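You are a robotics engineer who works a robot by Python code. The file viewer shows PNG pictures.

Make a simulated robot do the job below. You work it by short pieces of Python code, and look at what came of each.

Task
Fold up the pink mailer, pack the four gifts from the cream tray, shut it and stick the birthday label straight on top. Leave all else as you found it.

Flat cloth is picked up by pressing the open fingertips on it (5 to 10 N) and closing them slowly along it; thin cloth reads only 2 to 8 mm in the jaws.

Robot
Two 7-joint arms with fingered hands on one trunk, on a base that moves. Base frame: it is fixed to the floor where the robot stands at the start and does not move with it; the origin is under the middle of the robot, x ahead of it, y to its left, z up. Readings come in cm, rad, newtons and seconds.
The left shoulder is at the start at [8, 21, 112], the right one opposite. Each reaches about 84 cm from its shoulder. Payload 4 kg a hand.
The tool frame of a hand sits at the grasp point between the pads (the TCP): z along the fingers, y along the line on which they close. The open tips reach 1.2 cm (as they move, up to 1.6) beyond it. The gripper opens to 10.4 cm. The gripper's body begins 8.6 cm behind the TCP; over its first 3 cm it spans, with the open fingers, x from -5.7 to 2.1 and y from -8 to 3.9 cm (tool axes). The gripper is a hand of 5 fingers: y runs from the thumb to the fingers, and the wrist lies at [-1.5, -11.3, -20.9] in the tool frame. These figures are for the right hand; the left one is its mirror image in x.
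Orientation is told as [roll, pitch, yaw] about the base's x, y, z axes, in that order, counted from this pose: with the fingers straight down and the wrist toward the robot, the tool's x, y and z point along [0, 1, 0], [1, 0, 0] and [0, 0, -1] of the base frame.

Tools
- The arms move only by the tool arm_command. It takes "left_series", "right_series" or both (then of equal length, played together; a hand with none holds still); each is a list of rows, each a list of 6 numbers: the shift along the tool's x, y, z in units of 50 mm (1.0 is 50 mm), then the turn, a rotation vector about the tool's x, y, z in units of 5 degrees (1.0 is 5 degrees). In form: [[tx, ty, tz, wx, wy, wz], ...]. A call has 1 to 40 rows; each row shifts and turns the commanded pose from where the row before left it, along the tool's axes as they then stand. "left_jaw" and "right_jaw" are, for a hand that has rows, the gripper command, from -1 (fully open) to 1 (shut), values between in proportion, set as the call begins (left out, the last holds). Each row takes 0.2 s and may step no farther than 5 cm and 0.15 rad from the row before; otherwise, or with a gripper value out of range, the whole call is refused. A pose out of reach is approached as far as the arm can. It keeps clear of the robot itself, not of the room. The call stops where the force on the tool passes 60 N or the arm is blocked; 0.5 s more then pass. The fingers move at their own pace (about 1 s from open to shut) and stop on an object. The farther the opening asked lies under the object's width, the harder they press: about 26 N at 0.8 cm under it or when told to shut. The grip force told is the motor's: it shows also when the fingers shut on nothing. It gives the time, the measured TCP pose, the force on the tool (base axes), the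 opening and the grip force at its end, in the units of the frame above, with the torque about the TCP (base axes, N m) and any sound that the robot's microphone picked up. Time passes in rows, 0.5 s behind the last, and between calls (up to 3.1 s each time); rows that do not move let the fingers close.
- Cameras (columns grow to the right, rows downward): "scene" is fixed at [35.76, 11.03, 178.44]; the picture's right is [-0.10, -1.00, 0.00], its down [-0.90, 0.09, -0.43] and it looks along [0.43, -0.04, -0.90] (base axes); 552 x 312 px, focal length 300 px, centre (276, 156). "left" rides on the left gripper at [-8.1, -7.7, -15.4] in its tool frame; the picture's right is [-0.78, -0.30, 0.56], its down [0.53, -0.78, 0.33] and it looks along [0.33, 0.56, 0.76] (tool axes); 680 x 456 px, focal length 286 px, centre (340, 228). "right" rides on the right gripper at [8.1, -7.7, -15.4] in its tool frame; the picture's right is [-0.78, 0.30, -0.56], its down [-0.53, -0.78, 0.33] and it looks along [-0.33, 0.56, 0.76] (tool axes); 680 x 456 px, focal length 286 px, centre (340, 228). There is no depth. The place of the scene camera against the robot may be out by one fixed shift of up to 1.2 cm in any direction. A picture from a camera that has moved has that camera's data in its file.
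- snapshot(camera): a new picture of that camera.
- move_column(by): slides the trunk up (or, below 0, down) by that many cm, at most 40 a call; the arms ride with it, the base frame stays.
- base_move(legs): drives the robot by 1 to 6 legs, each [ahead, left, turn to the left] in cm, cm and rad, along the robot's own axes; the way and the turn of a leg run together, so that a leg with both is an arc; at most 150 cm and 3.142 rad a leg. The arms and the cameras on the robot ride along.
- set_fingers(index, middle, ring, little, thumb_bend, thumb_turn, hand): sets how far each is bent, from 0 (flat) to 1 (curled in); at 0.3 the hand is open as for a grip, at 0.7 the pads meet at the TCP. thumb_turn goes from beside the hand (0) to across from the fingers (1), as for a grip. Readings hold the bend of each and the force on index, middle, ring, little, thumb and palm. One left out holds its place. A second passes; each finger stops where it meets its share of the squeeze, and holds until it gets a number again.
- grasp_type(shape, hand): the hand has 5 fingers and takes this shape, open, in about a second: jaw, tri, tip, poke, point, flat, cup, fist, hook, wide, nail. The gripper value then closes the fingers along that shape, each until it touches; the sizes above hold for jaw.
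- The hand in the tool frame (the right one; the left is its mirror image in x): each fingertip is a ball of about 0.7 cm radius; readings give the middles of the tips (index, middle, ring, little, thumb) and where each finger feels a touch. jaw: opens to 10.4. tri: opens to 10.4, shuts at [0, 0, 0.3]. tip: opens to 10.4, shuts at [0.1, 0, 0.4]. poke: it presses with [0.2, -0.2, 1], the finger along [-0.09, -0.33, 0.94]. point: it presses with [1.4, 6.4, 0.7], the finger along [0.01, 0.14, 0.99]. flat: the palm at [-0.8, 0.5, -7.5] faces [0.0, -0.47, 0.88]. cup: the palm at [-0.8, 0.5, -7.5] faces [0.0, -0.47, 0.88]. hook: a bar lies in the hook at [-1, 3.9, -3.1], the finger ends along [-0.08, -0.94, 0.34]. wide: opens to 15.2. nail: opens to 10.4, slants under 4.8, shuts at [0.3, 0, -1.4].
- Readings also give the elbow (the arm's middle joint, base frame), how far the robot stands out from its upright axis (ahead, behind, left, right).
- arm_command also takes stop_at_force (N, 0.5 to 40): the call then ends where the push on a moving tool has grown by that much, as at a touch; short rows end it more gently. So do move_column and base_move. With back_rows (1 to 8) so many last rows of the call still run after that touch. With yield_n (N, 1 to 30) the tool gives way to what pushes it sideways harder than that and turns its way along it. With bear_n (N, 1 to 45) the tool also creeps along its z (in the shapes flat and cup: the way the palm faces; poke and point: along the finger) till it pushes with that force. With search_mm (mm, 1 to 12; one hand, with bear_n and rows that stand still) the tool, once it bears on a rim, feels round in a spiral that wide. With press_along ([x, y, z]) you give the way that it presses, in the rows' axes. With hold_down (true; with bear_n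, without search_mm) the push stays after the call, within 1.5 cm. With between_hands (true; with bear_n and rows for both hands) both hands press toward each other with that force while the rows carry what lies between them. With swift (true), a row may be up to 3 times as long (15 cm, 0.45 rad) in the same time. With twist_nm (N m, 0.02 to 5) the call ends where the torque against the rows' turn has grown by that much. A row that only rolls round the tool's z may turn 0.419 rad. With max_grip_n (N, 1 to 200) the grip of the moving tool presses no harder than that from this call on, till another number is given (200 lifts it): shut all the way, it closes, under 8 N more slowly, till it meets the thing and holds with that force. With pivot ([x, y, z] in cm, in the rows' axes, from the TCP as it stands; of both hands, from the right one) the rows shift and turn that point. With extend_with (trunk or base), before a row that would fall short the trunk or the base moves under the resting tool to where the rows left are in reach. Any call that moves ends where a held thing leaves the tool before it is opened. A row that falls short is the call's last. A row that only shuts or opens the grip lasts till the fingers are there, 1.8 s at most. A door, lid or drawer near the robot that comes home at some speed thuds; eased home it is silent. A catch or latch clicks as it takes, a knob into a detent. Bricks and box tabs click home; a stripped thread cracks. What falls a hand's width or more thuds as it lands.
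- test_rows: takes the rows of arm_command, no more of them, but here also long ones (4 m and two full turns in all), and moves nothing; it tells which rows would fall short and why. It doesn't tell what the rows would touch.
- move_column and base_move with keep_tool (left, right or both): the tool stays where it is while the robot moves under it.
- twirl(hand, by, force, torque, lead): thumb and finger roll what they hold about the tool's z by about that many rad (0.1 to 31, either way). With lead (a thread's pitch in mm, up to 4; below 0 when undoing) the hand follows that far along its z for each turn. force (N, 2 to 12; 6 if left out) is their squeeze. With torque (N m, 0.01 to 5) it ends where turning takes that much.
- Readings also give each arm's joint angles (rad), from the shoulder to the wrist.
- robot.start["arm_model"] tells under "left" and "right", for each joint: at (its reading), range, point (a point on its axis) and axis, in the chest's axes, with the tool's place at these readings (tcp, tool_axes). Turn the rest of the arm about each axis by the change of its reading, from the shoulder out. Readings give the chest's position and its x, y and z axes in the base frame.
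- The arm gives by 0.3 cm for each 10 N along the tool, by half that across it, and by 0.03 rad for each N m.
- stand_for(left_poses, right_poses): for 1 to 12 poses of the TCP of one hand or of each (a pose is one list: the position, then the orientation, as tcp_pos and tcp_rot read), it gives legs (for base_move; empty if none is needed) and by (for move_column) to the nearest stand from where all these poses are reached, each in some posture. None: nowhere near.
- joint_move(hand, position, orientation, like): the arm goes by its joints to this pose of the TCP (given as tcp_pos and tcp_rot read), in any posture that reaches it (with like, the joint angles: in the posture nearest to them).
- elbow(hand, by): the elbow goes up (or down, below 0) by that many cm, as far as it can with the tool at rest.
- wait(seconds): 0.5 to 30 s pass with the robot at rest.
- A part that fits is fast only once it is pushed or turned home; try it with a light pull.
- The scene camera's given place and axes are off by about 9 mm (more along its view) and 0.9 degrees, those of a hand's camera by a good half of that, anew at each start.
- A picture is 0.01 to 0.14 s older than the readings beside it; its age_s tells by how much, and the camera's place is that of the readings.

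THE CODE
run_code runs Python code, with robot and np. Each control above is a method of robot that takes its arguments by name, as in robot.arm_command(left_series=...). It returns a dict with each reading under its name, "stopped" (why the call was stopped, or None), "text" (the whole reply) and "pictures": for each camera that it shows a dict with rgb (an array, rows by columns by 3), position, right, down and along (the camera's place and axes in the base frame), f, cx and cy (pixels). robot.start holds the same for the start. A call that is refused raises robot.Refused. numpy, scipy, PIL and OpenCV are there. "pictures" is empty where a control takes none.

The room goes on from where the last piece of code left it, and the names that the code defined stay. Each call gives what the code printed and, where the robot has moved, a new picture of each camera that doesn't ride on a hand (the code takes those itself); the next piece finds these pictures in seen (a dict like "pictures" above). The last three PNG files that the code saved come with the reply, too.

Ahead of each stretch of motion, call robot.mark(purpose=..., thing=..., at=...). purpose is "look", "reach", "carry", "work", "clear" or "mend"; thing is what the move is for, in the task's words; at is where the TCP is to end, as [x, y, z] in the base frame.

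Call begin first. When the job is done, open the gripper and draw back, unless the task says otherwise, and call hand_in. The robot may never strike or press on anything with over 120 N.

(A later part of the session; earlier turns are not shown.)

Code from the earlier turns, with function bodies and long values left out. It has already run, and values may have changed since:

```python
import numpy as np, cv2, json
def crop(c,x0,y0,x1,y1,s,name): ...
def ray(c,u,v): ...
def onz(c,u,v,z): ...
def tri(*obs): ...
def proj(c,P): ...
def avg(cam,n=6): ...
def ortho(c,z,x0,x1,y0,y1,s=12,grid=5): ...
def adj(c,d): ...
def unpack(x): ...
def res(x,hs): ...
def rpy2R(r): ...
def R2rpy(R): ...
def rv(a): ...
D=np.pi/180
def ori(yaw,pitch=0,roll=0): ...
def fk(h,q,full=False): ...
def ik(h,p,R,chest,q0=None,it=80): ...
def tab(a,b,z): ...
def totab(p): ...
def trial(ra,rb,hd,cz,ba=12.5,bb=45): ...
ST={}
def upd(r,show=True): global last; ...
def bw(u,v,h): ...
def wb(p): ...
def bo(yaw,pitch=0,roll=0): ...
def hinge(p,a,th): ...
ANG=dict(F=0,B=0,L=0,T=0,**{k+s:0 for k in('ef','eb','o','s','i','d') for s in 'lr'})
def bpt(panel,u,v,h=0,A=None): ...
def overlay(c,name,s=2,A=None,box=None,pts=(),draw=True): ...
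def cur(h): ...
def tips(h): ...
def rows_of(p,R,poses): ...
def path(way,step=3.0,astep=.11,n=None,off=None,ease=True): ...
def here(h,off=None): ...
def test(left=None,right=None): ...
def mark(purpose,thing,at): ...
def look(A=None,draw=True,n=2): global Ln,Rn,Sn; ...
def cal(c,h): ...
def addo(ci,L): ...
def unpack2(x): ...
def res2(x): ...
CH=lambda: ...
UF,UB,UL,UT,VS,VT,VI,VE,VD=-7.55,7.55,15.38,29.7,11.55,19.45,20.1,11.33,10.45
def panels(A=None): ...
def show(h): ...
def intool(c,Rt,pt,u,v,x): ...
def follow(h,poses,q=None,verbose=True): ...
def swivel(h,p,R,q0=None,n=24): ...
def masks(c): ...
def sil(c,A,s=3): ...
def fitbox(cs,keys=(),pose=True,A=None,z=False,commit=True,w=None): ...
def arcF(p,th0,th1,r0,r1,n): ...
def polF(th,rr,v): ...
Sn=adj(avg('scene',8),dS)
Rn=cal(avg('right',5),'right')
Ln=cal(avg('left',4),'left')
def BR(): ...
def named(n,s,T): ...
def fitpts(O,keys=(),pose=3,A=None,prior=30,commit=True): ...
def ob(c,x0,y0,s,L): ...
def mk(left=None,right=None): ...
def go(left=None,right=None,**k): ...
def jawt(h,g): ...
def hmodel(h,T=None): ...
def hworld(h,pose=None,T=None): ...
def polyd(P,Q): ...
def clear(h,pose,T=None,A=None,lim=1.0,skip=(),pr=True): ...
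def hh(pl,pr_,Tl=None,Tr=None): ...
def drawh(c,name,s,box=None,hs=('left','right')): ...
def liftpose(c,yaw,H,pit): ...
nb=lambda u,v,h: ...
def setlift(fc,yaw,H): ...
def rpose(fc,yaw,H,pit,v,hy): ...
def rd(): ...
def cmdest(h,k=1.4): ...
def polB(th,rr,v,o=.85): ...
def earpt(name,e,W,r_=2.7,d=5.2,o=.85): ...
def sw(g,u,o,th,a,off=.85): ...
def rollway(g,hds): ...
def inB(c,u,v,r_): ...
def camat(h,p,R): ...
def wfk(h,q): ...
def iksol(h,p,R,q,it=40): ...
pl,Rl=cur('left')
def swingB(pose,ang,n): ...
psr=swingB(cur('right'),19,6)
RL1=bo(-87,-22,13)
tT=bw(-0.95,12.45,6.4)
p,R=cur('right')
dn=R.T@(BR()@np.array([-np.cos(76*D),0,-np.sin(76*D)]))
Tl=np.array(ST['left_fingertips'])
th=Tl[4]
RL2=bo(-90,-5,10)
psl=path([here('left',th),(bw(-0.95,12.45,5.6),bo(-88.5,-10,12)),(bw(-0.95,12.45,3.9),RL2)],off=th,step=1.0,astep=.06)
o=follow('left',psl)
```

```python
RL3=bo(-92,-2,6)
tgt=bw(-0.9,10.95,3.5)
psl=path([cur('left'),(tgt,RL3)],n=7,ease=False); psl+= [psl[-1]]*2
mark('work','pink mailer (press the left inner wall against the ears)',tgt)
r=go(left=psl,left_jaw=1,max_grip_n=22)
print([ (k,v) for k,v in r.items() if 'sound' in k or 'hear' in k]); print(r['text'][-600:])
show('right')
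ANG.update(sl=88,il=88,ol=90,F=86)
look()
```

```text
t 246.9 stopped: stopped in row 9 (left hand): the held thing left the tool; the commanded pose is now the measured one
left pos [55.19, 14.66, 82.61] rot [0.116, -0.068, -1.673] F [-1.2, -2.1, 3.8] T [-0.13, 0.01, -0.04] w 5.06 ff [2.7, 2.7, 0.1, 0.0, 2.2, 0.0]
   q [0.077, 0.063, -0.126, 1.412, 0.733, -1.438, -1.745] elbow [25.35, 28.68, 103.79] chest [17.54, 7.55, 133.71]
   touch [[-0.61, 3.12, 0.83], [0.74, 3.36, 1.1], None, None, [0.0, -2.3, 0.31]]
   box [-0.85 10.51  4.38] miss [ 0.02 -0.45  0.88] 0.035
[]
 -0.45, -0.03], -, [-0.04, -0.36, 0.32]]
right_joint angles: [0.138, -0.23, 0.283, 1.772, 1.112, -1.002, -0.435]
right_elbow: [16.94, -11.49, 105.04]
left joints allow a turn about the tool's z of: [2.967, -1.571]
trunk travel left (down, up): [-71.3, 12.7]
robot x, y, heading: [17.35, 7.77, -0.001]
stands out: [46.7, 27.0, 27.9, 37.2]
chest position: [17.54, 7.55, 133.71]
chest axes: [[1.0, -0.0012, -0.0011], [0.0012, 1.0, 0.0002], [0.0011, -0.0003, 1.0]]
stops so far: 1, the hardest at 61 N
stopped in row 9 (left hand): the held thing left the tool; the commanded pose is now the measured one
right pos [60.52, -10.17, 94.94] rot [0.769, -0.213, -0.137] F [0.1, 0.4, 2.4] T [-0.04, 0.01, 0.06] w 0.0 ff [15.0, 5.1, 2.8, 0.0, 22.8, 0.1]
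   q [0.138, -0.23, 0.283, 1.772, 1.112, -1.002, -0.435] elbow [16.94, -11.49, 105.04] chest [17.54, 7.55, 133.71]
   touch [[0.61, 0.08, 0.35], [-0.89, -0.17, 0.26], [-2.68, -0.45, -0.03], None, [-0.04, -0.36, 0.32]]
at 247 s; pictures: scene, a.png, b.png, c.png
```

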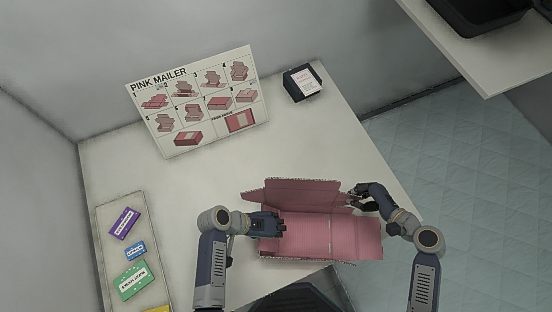

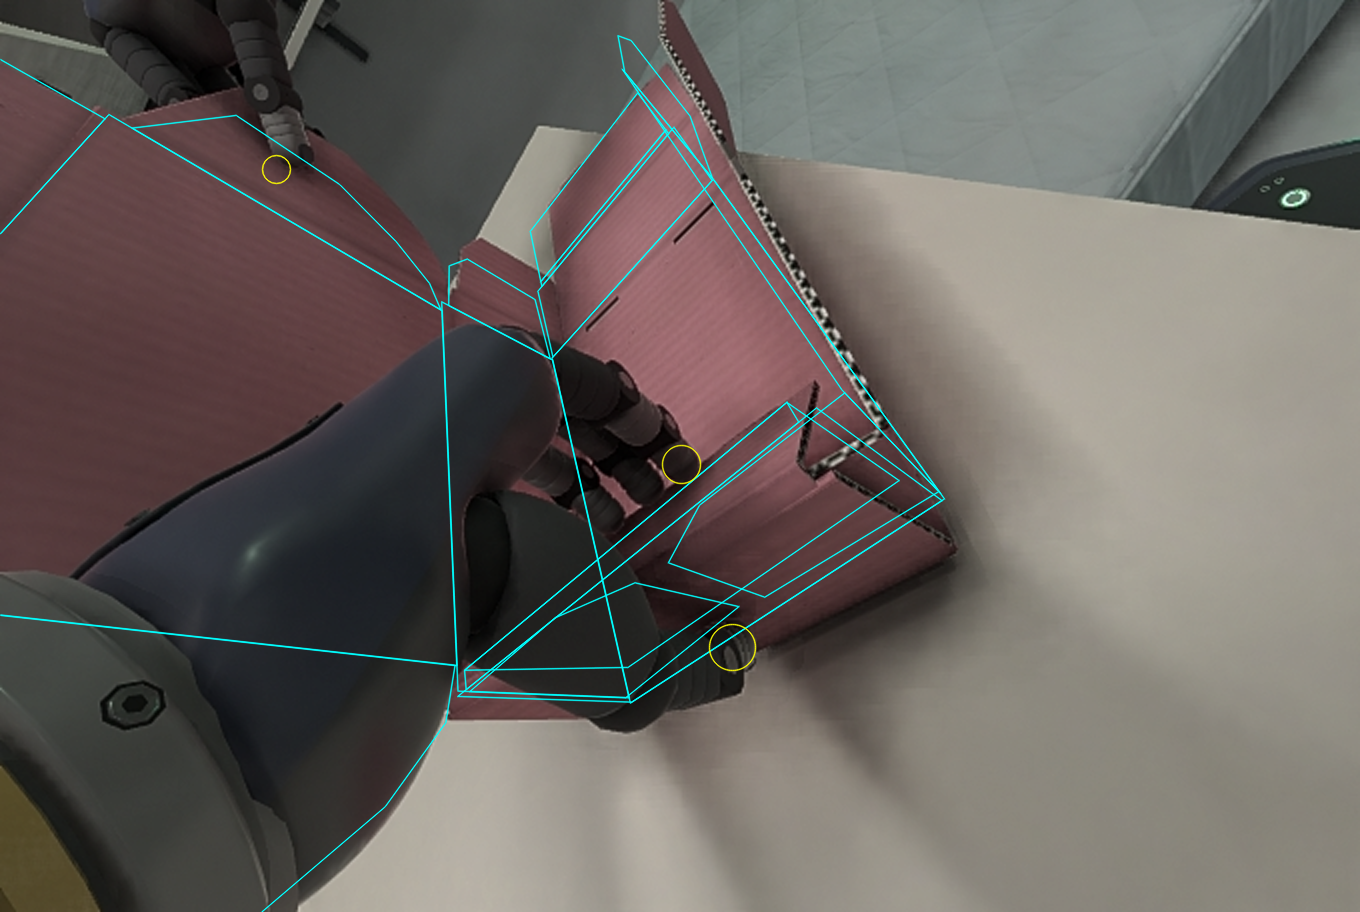

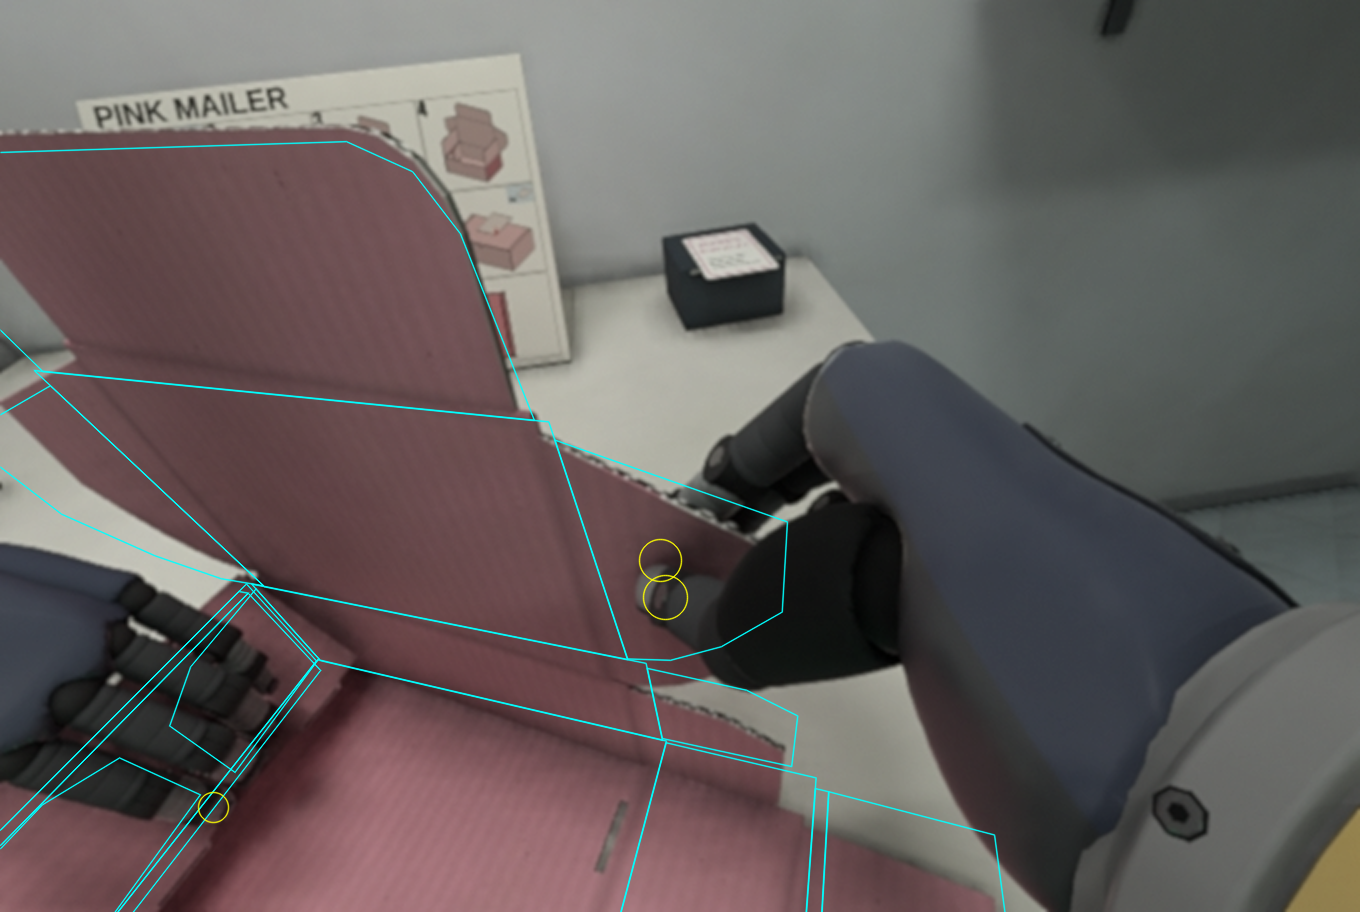

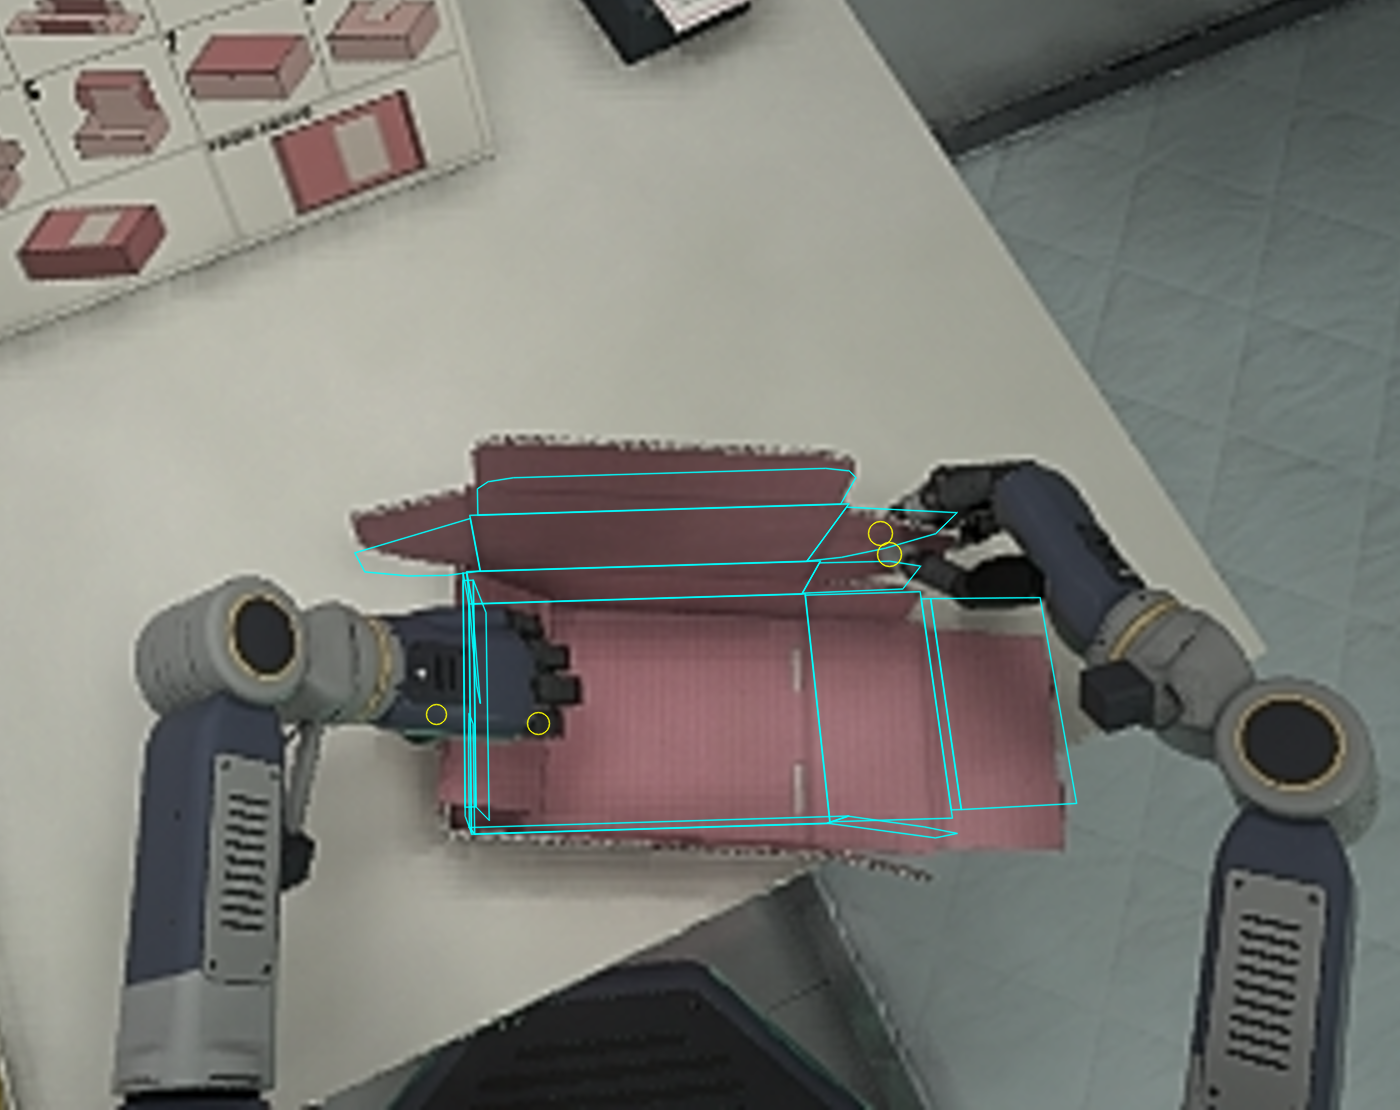

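```python
print(last['text'][:1500])
crop(Ln,320,150,520,320,7,'a.png'); crop(Rn,20,250,220,456,6,'b.png'); overlay(Sn,'c.png',5,box=(170,90,450,312),draw=False)
```

```text
time_s: 246.9
left_tcp_pos: [55.19, 14.66, 82.61]
left_tcp_rot: [0.116, -0.068, -1.673]
left_ft_force: [-1.2, -2.1, 3.8]
left_mean force: [0.98, -12.42, 15.88]
left_wrist_torque: [-0.13, 0.01, -0.04]
left_gripper_width: 5.06
left_finger_force: 5.0
left_shape: jaw
left_bend: [0.48, 0.48, 0.52, 0.54, 0.53, 1.0]
left_finger forces: [2.7, 2.7, 0.1, 0.0, 2.2, 0.0]
left_fingertips: [[-0.52, 3.52, 0.36], [1.1, 3.47, 0.36], [2.77, 3.13, -0.05], [4.32, 3.09, -1.21], [0.03, -3.04, 0.31]]
left_touch: [[-0.61, 3.12, 0.83], [0.74, 3.36, 1.1], -, -, [0.0, -2.3, 0.31]]
left_joint angles: [0.077, 0.063, -0.126, 1.412, 0.733, -1.438, -1.745]
left_elbow: [25.35, 28.68, 103.79]
right_tcp_pos: [60.52, -10.17, 94.94]
right_tcp_rot: [0.769, -0.213, -0.137]
right_ft_force: [0.1, 0.4, 2.4]
right_mean force: [1.03, 4.76, 6.96]
right_wrist_torque: [-0.04, 0.01, 0.06]
right_gripper_width: 0.0
right_finger_force: 24.3
right_shape: jaw
right_bend: [0.7, 0.71, 0.72, 0.72, 0.69, 1.0]
right_finger forces: [15.0, 5.1, 2.8, 0.0, 22.8, 0.1]
right_fingertips: [[0.5, 0.39, 0.5], [-1.08, 0.17, 0.25], [-2.76, -0.12, -0.03], [-4.21, 0.12, -1.16], [0.09, -0.77, 0.17]]
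right_touch: [[0.61, 0.08, 0.35], [-0.89, -0.17, 0.26], [-2.68, -0.45, -0.03], -, [-0.04, -0.36, 0.32]]
right_joint angles: [0.138, -0.23, 0.283, 1.772, 1.112, -1.002, -0.435]
right_elbow: [16.94, -11.49, 105.04]
left joints allow a turn about the tool's z of: [2.967, -1.571]
trunk travel left (down, up): [-71.3, 12.7]
robot x, y, heading: [17.35, 7.77
at 247 s; pictures: a.png, b.png, c.png
```

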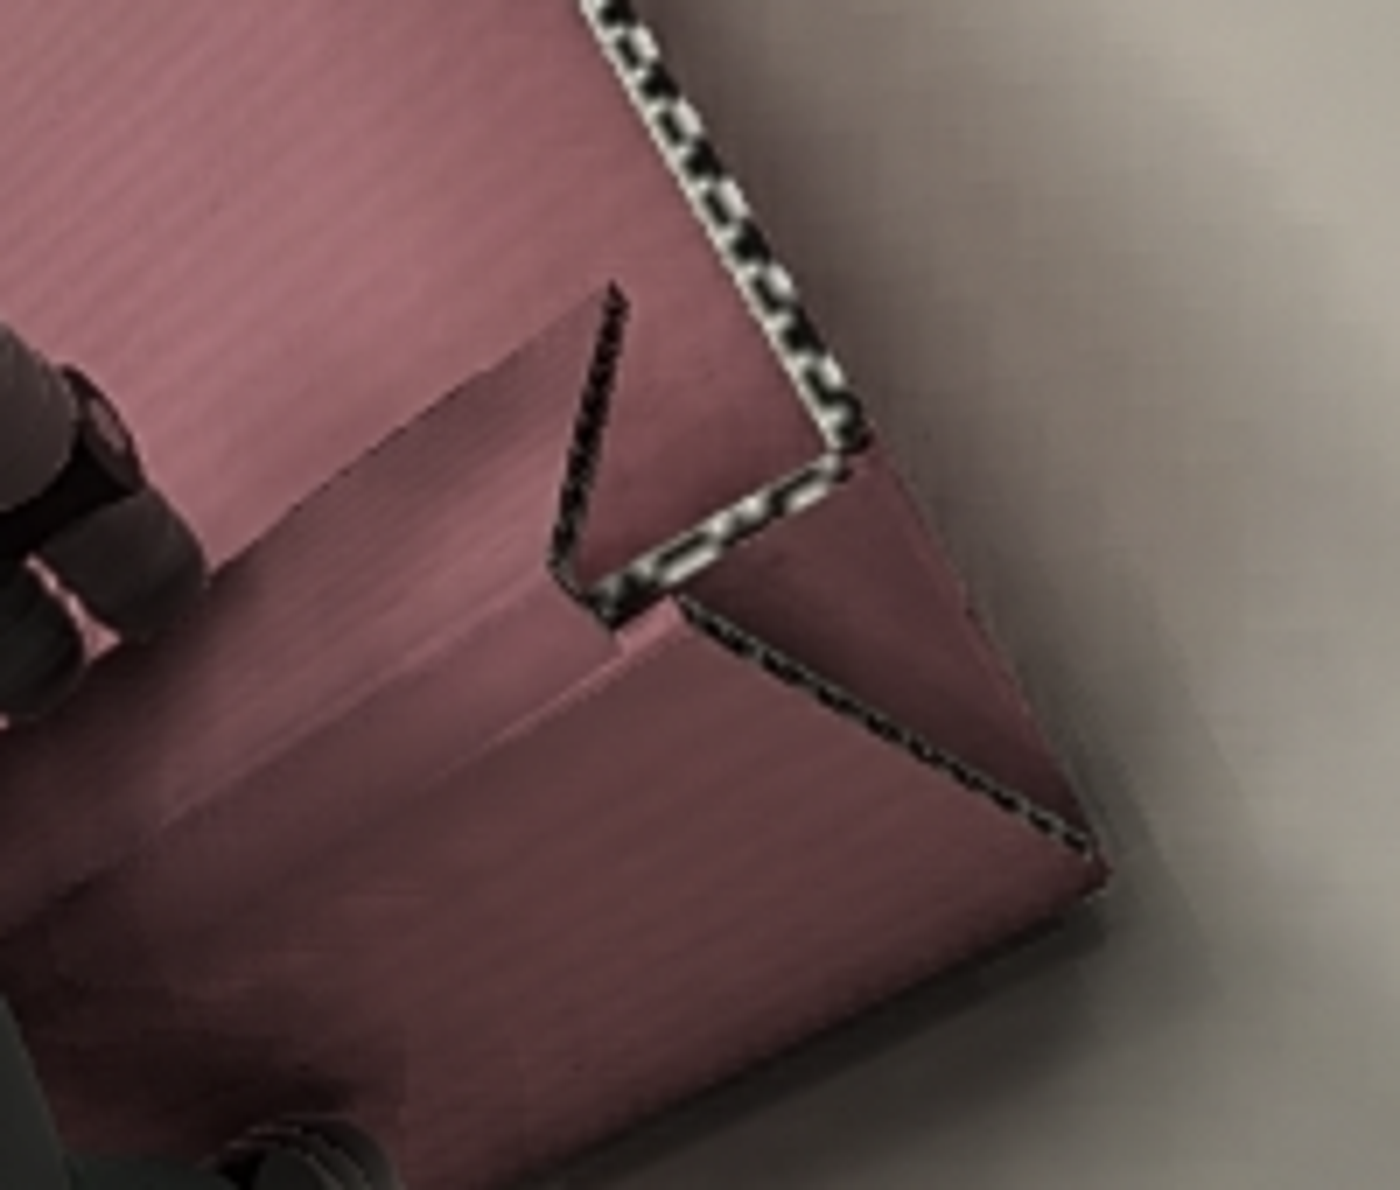

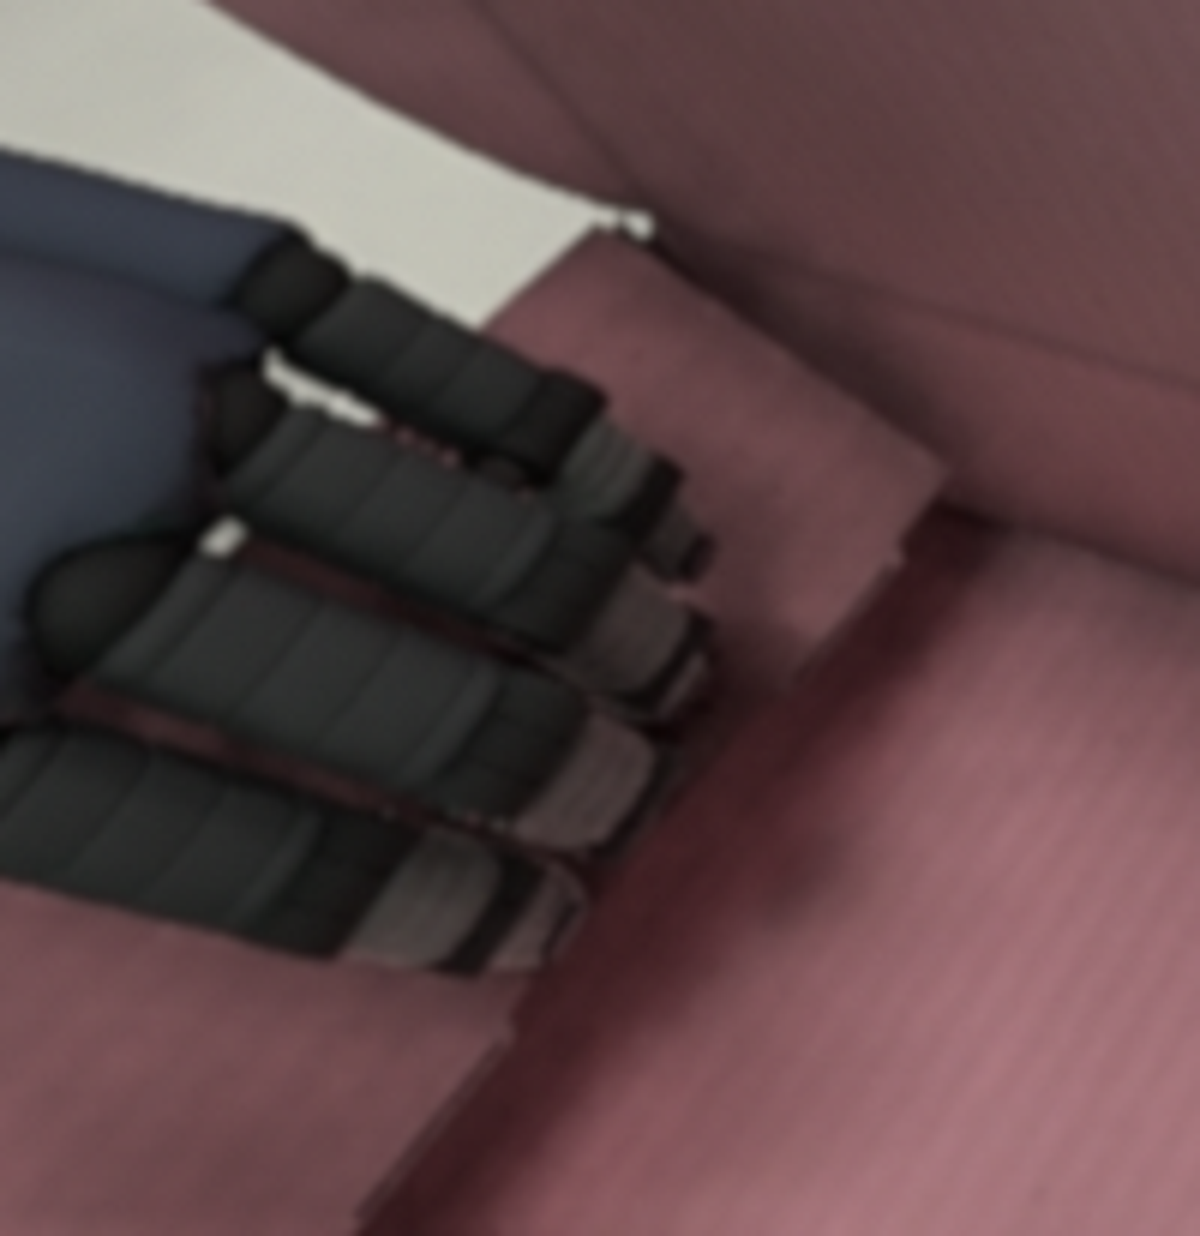

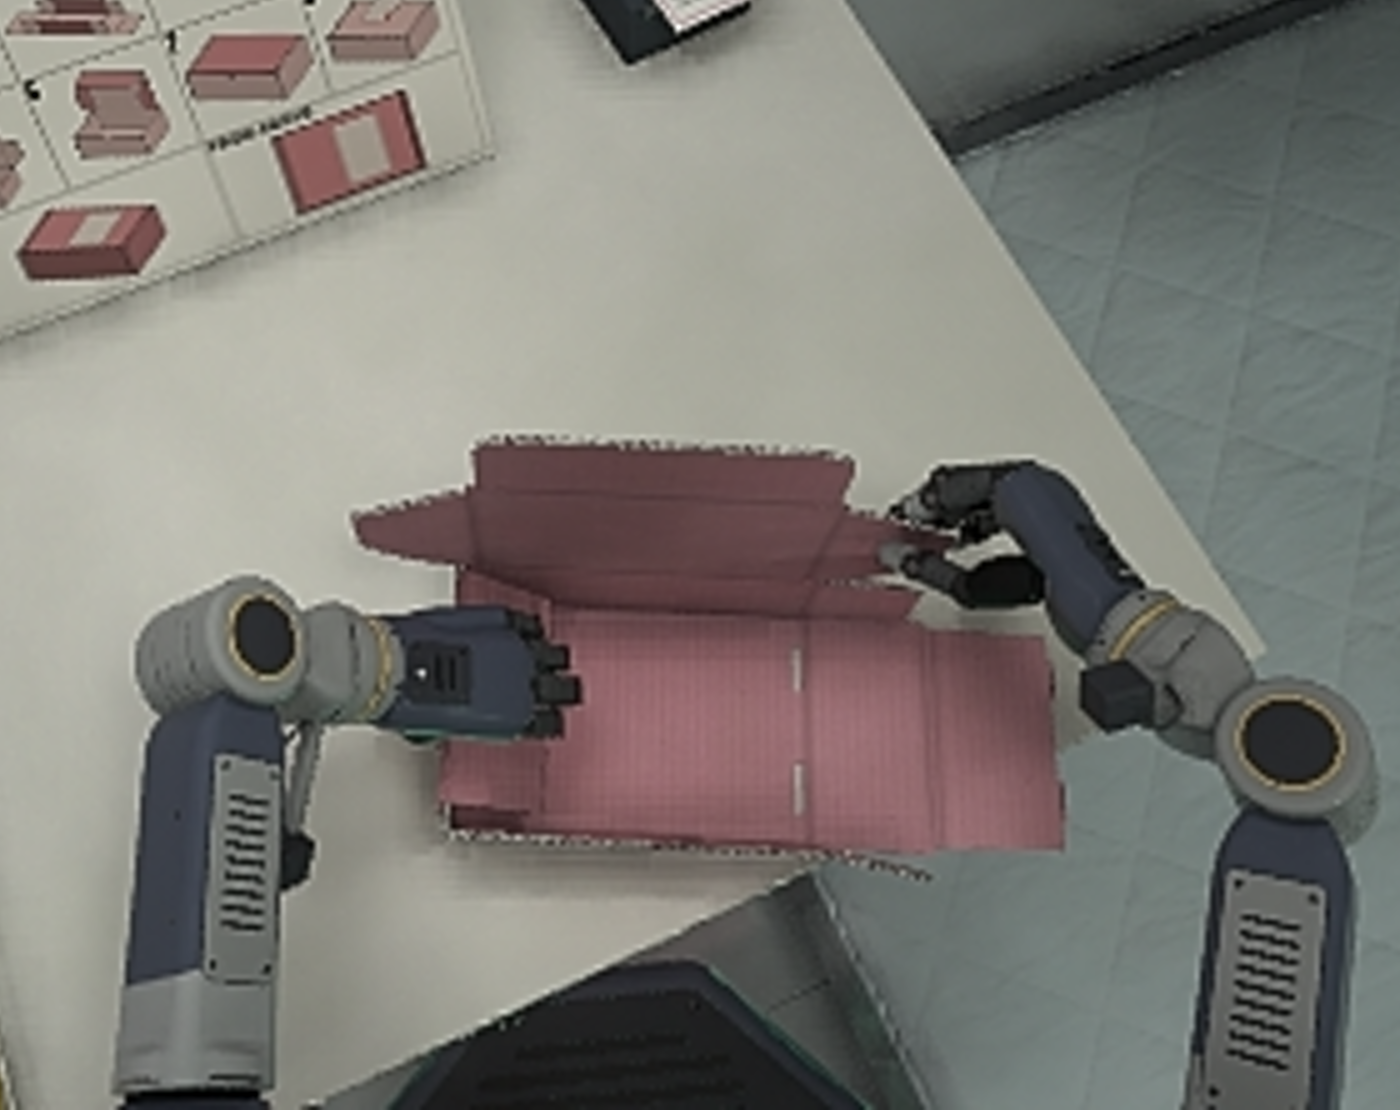

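```python
ANG.update(sl=45,il=88,ol=88,F=82,B=85)
O=ob(Sn,170,90,5,[('slb',-1,797,670),('slf',-1,799,788),('ib',-1,1050,636),('if',-1,1062,850),('tb',-1,927,630),('notch',-1,820,582),('be',-1,922,596),('tuck',-1,846,508),('tuck',1,470,486),('fw',1,450,835)])
O+=ob(Ln,0,0,2,[('slf',-1,693,224),('slb',-1,602,314)])+ob(Ln,320,150,7,[('tf',1,680,600),('sif',1,558,570),('if',1,615,285),('fw',1,845,450),('sf',1,1095,850)])
O+=ob(Rn,20,250,6,[('ib',1,948,470),('sib',1,600,228),('notch',1,655,228)])+ob(Rn,0,0,2,[('slb',-1,612,836),('notch',-1,628,688),('be',-1,786,748),('tuck',-1,533,413)])
fitpts(O,('F','B','L','ol','sl','il'),pose=3)
overlay(Ln,'a.png',7,box=(320,150,520,320)); overlay(Rn,'b.png',2); 
```

```text
rms cm 0.25 c [54.93  4.87 78.23] yaw -0.145 tilt deg [0. 0.] {'F': '80+-1', 'B': '89+-1', 'L': '0+-2', 'ol': '88+-1', 'sl': '35+-15', 'il': '100+-15'}
  worst [('notch', 1, np.float64(0.76)), ('notch', -1, np.float64(0.74)), ('tb', -1, np.float64(0.61)), ('be', -1, np.float64(0.6))]
(c, z, x0, x1, y0, y1, s=12, grid=5)
at 247 s; pictures: a.png, b.png
```

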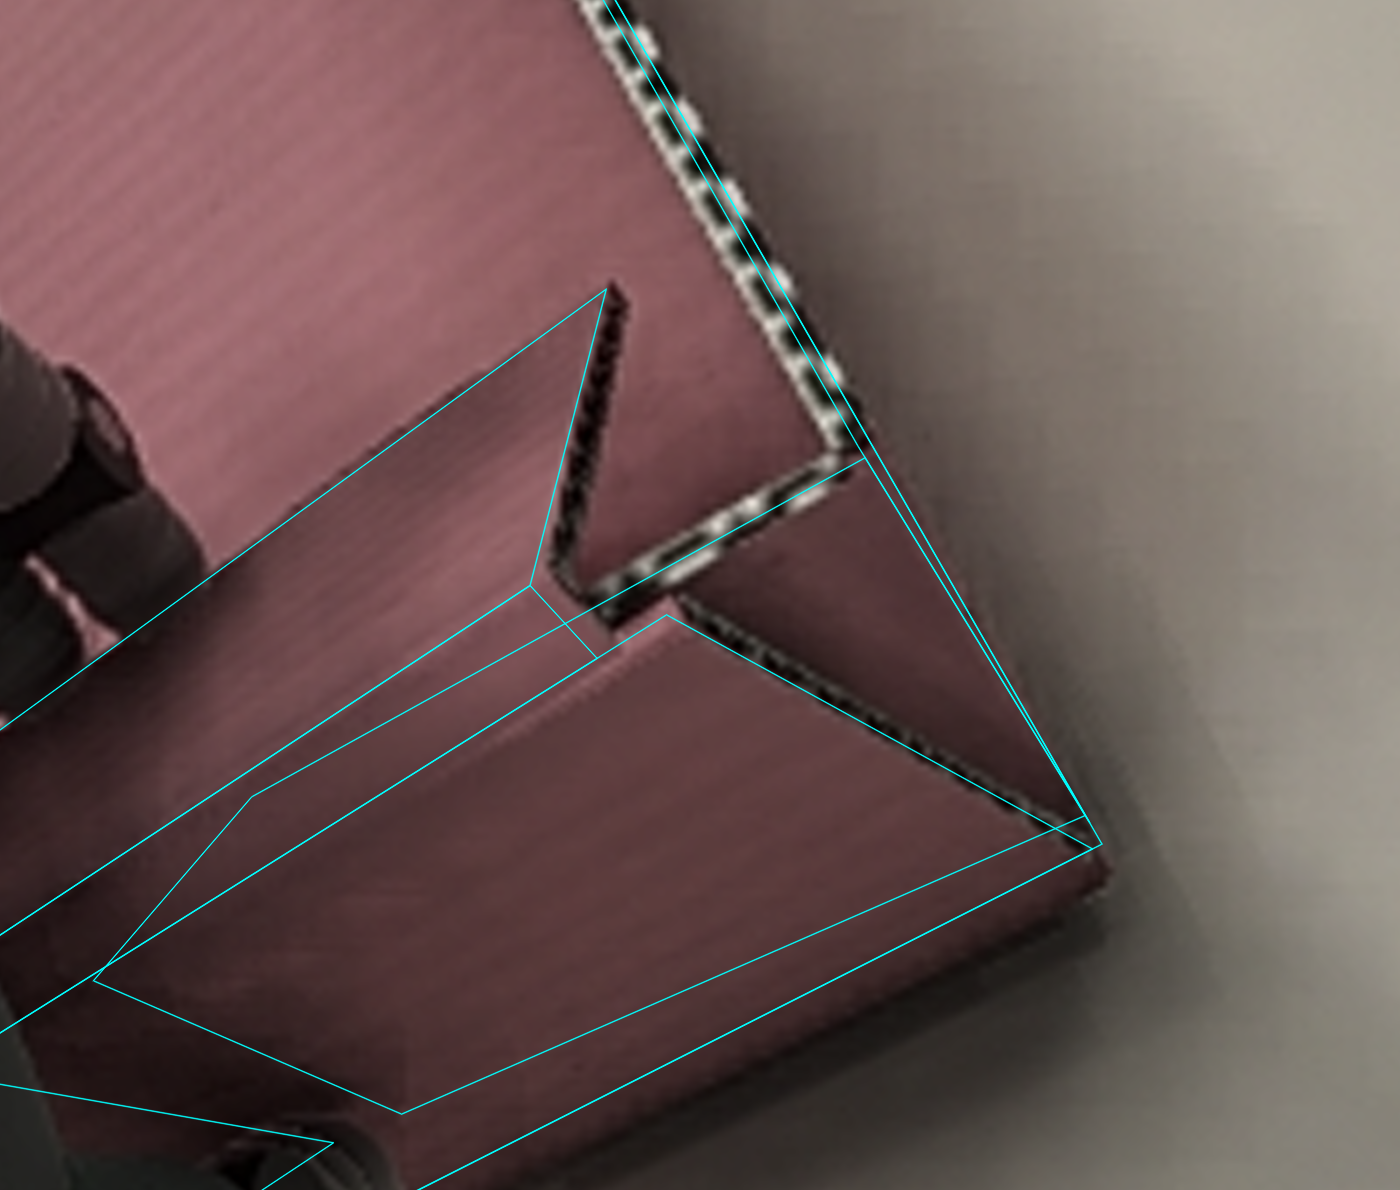

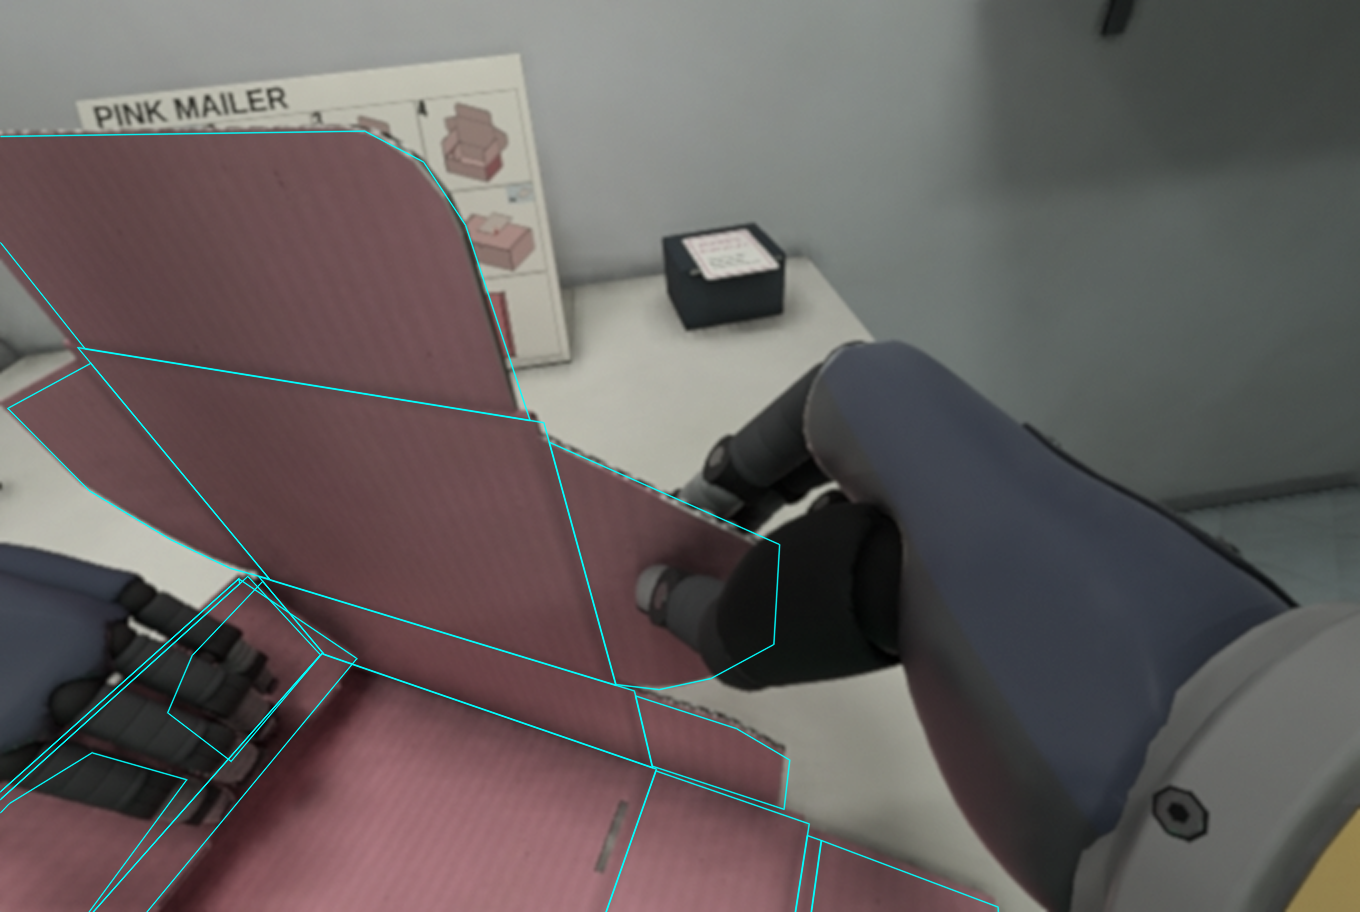

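```python
mark('mend','pink mailer (hold it while the right hand changes its grip)',cur('left')[0])
go(left=[cur('left')]*3,left_jaw=1,max_grip_n=16,bear_n=11,hold_down=True)
print(last['text'][:200], ST['left_mean force'])
if not last['stopped']:
    upd(robot.grasp_type(shape='wide',hand='right')); show('right'); show('left'); print(ST['right_fingertips'],ST['right_bend'])
ANG.update(B=80,L=0,dr=5)
look()
```

```text
t 247.8 stopped: None
left pos [55.27, 14.55, 82.47] rot [0.119, -0.065, -1.673] F [-1.8, 0.2, 8.6] T [-0.2, 0.03, -0.09] w 5.04 ff [3.7, 3.5, 0.7, 0.0, 3.2, 0.0]
   q [0.075, 0.068, -0.126, 1.4, 0.733, -1.431, -1.751] elbow [25.36, 28.7, 103.8] chest [17.65, 7.63, 133.8]
   touch [[-0.58, 3.12, 0.71], [0.75, 3.37, 1.14], [2.68, 2.63, 0.41], None, [-0.1, -2.48, 0.31]]
   box [-1.06  9.63  4.24] miss [ 0.08 -0.11 -0.14] 0.004
time_s: 247.8
left_tcp_pos: [55.27, 14.55, 82.47]
left_tcp_rot: [0.119, -0.065, -1.673]
left_ft_force: [-1.8, 0.2, 8.6]
left_mean force: [-1.2, -1.2, 7.4]
left_still pressing with: 11
left_wrist_torqu [-1.2, -1.2, 7.4]
t 248.7 stopped: None
right pos [60.52, -10.15, 94.95] rot [0.769, -0.213, -0.138] F [0.9, -0.8, 0.1] T [-0.01, 0.0, 0.02] w 15.06 ff [0.1, 0.0, 0.1, 0.1, 0.0, 0.0]
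   q [0.138, -0.232, 0.283, 1.766, 1.114, -0.998, -0.438] elbow [16.94, -11.49, 105.04] chest [17.69, 7.58, 133.79]
left pos [55.26, 14.56, 82.48] rot [0.119, -0.065, -1.673] F [-1.7, -0.6, 8.3] T [-0.22, 0.0, -0.08] w 5.04 ff [3.6, 3.3, 0.8, 0.1, 3.0, 0.0]
   q [0.077, 0.066, -0.126, 1.403, 0.733, -1.433, -1.752] elbow [25.36, 28.7, 103.8] chest [17.69, 7.58, 133.79]
   touch [[-0.62, 3.13, 0.7], [0.81, 3.38, 1.08], [2.74, 2.58, 0.32], None, [-0.09, -2.36, 0.35]]
[[0.65, 8.07, -1.32], [-1.14, 8.1, -1.2], [-2.88, 7.62, -1.21], [-4.94, 7.11, -2.97], [0.04, -8.07, -1.17]] [0.16, 0.17, 0.18, 0.1, 0.03, 1.0]
at 249 s; pictures: scene, a.png, b.png, c.png
```

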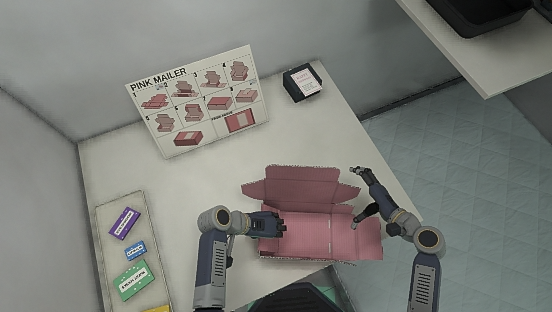

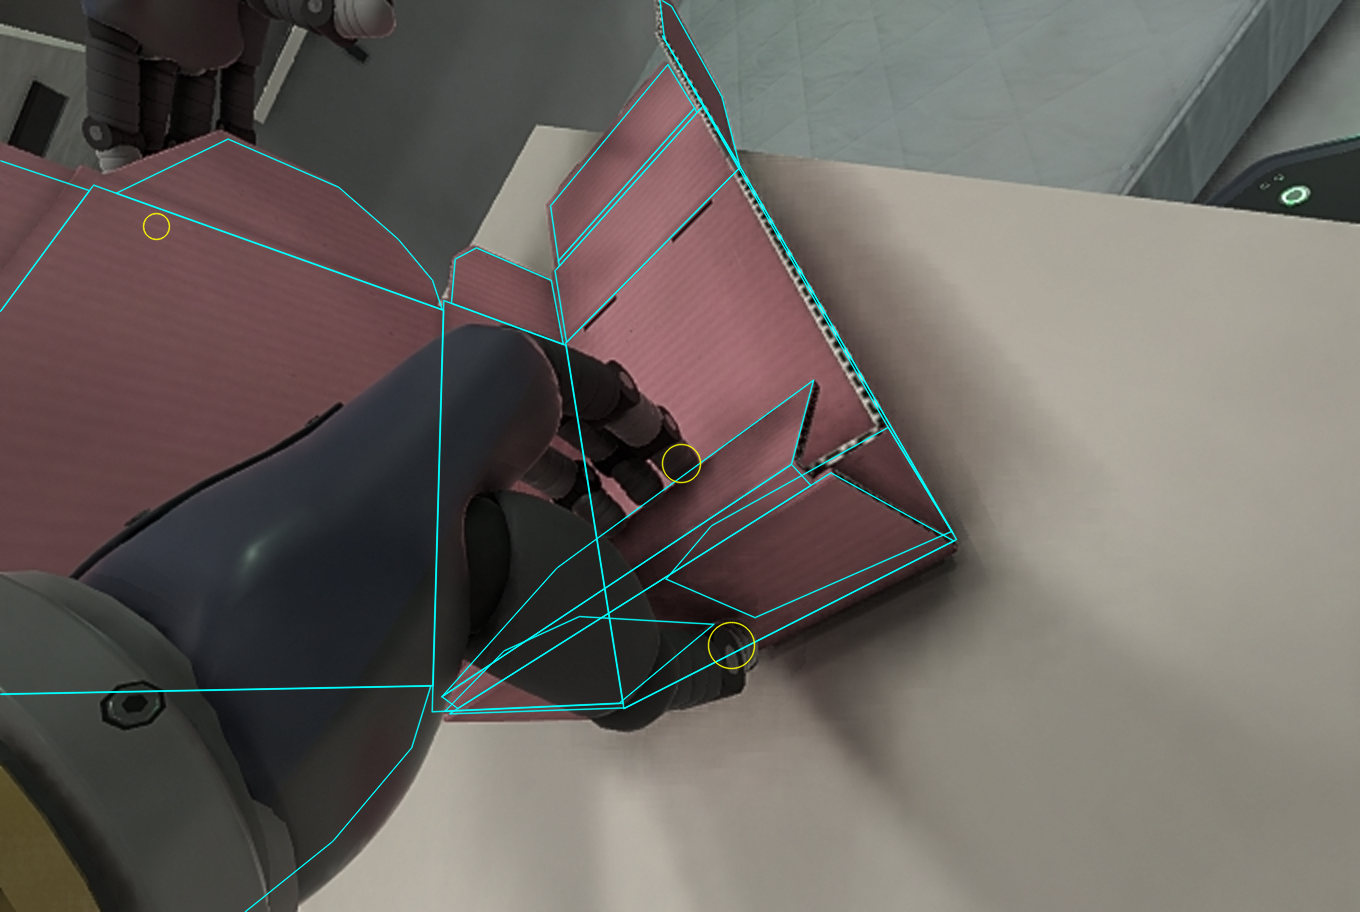

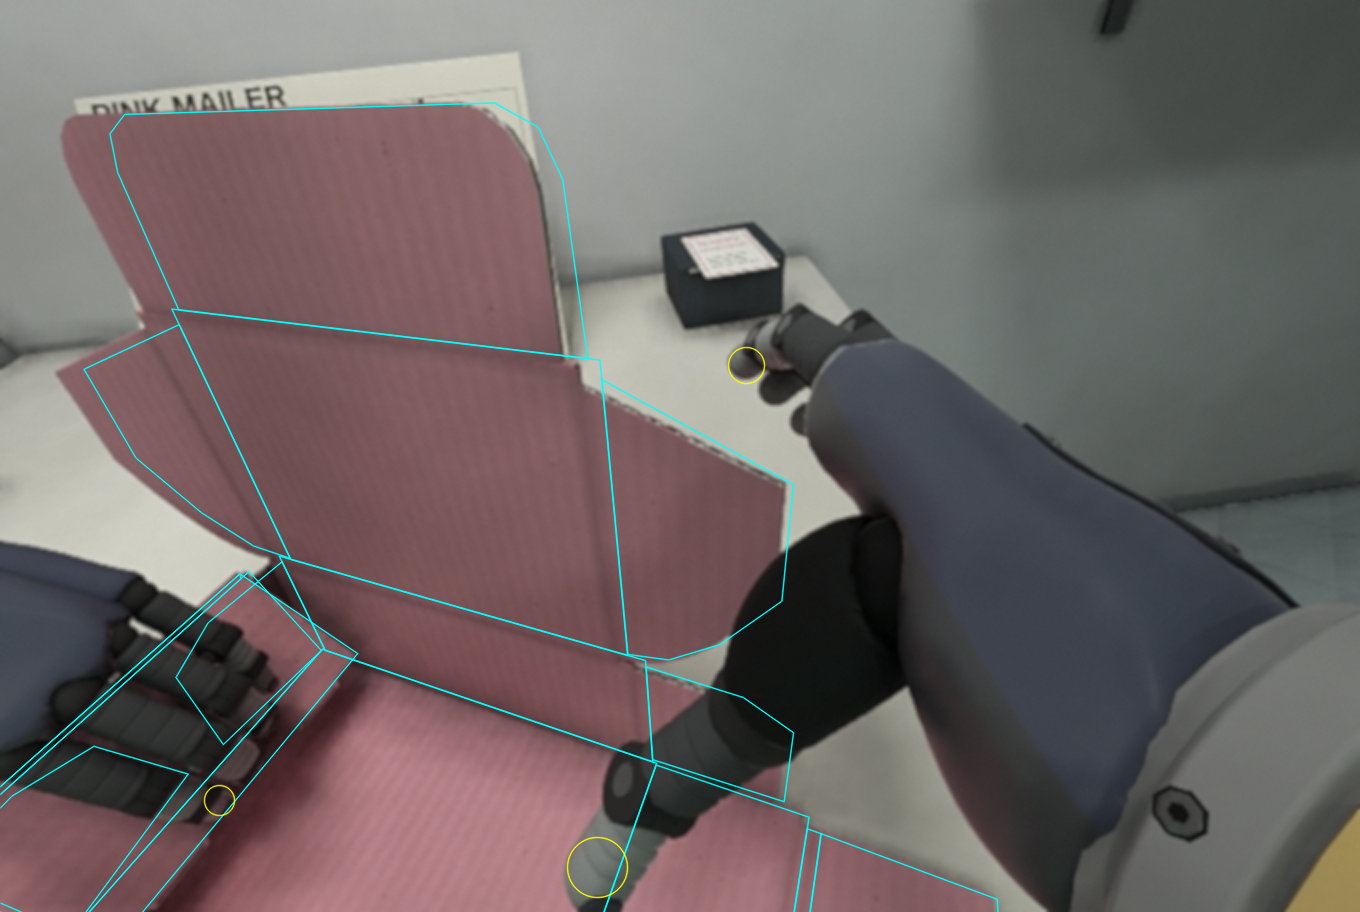

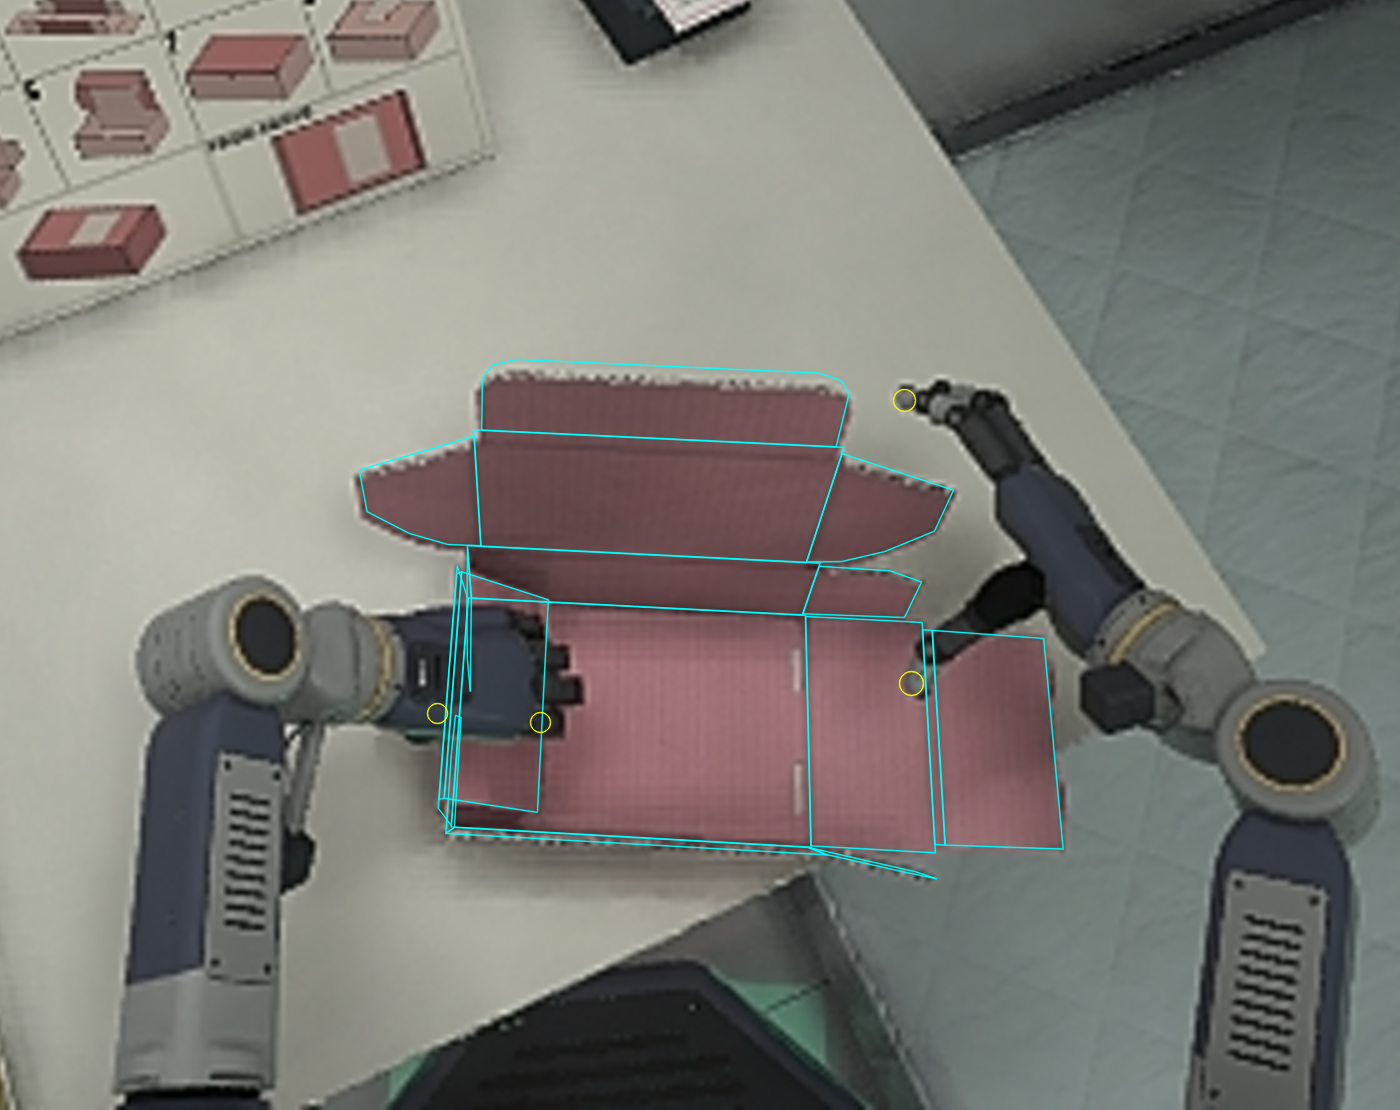

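```python
ANG.update(B=81,L=0,dr=3,dl=9,efr=-9)
WT=np.array(ST['right_fingertips'])
S_,N_=hmodel('right',WT)
print([(n,s.round(1).tolist()) for s,n in zip(S_,N_) if n[0] in 'it'][:40])
drawh(Sn,'c.png',7,box=(320,140,450,260),hs=('right',)); drawh(Ln,'a.png',4,box=(0,0,240,140),hs=('right',)); drawh(Rn,'b.png',2,hs=('right',))
```

```text
[('if', [0.9, 1.9, -8.0, 1.0]), ('if', [0.9, 3.3, -7.5, 1.0]), ('if', [0.8, 4.4, -6.8, 1.0]), ('if', [0.8, 5.5, -6.0, 0.9]), ('if', [0.8, 6.4, -5.1, 0.8]), ('if', [0.7, 7.1, -4.0, 0.8]), ('if', [0.7, 7.7, -2.7, 0.8]), ('itip', [0.6, 8.1, -1.3, 0.7]), ('thumb', [0.3, -2.7, -9.4, 1.7]), ('thumb', [0.3, -3.8, -8.7, 1.7]), ('thumb', [0.2, -4.8, -7.8, 1.7]), ('thumb', [0.2, -5.6, -6.9, 1.7]), ('thumb', [0.2, -6.4, -5.9, 1.6]), ('thumb', [0.1, -7.0, -4.9, 1.4]), ('thumb', [0.1, -7.5, -3.7, 1.2]), ('thumb', [0.1, -7.8, -2.5, 0.9]), ('ttip', [0.0, -8.1, -1.2, 0.7])]
at 249 s; pictures: c.png, a.png, b.png
```

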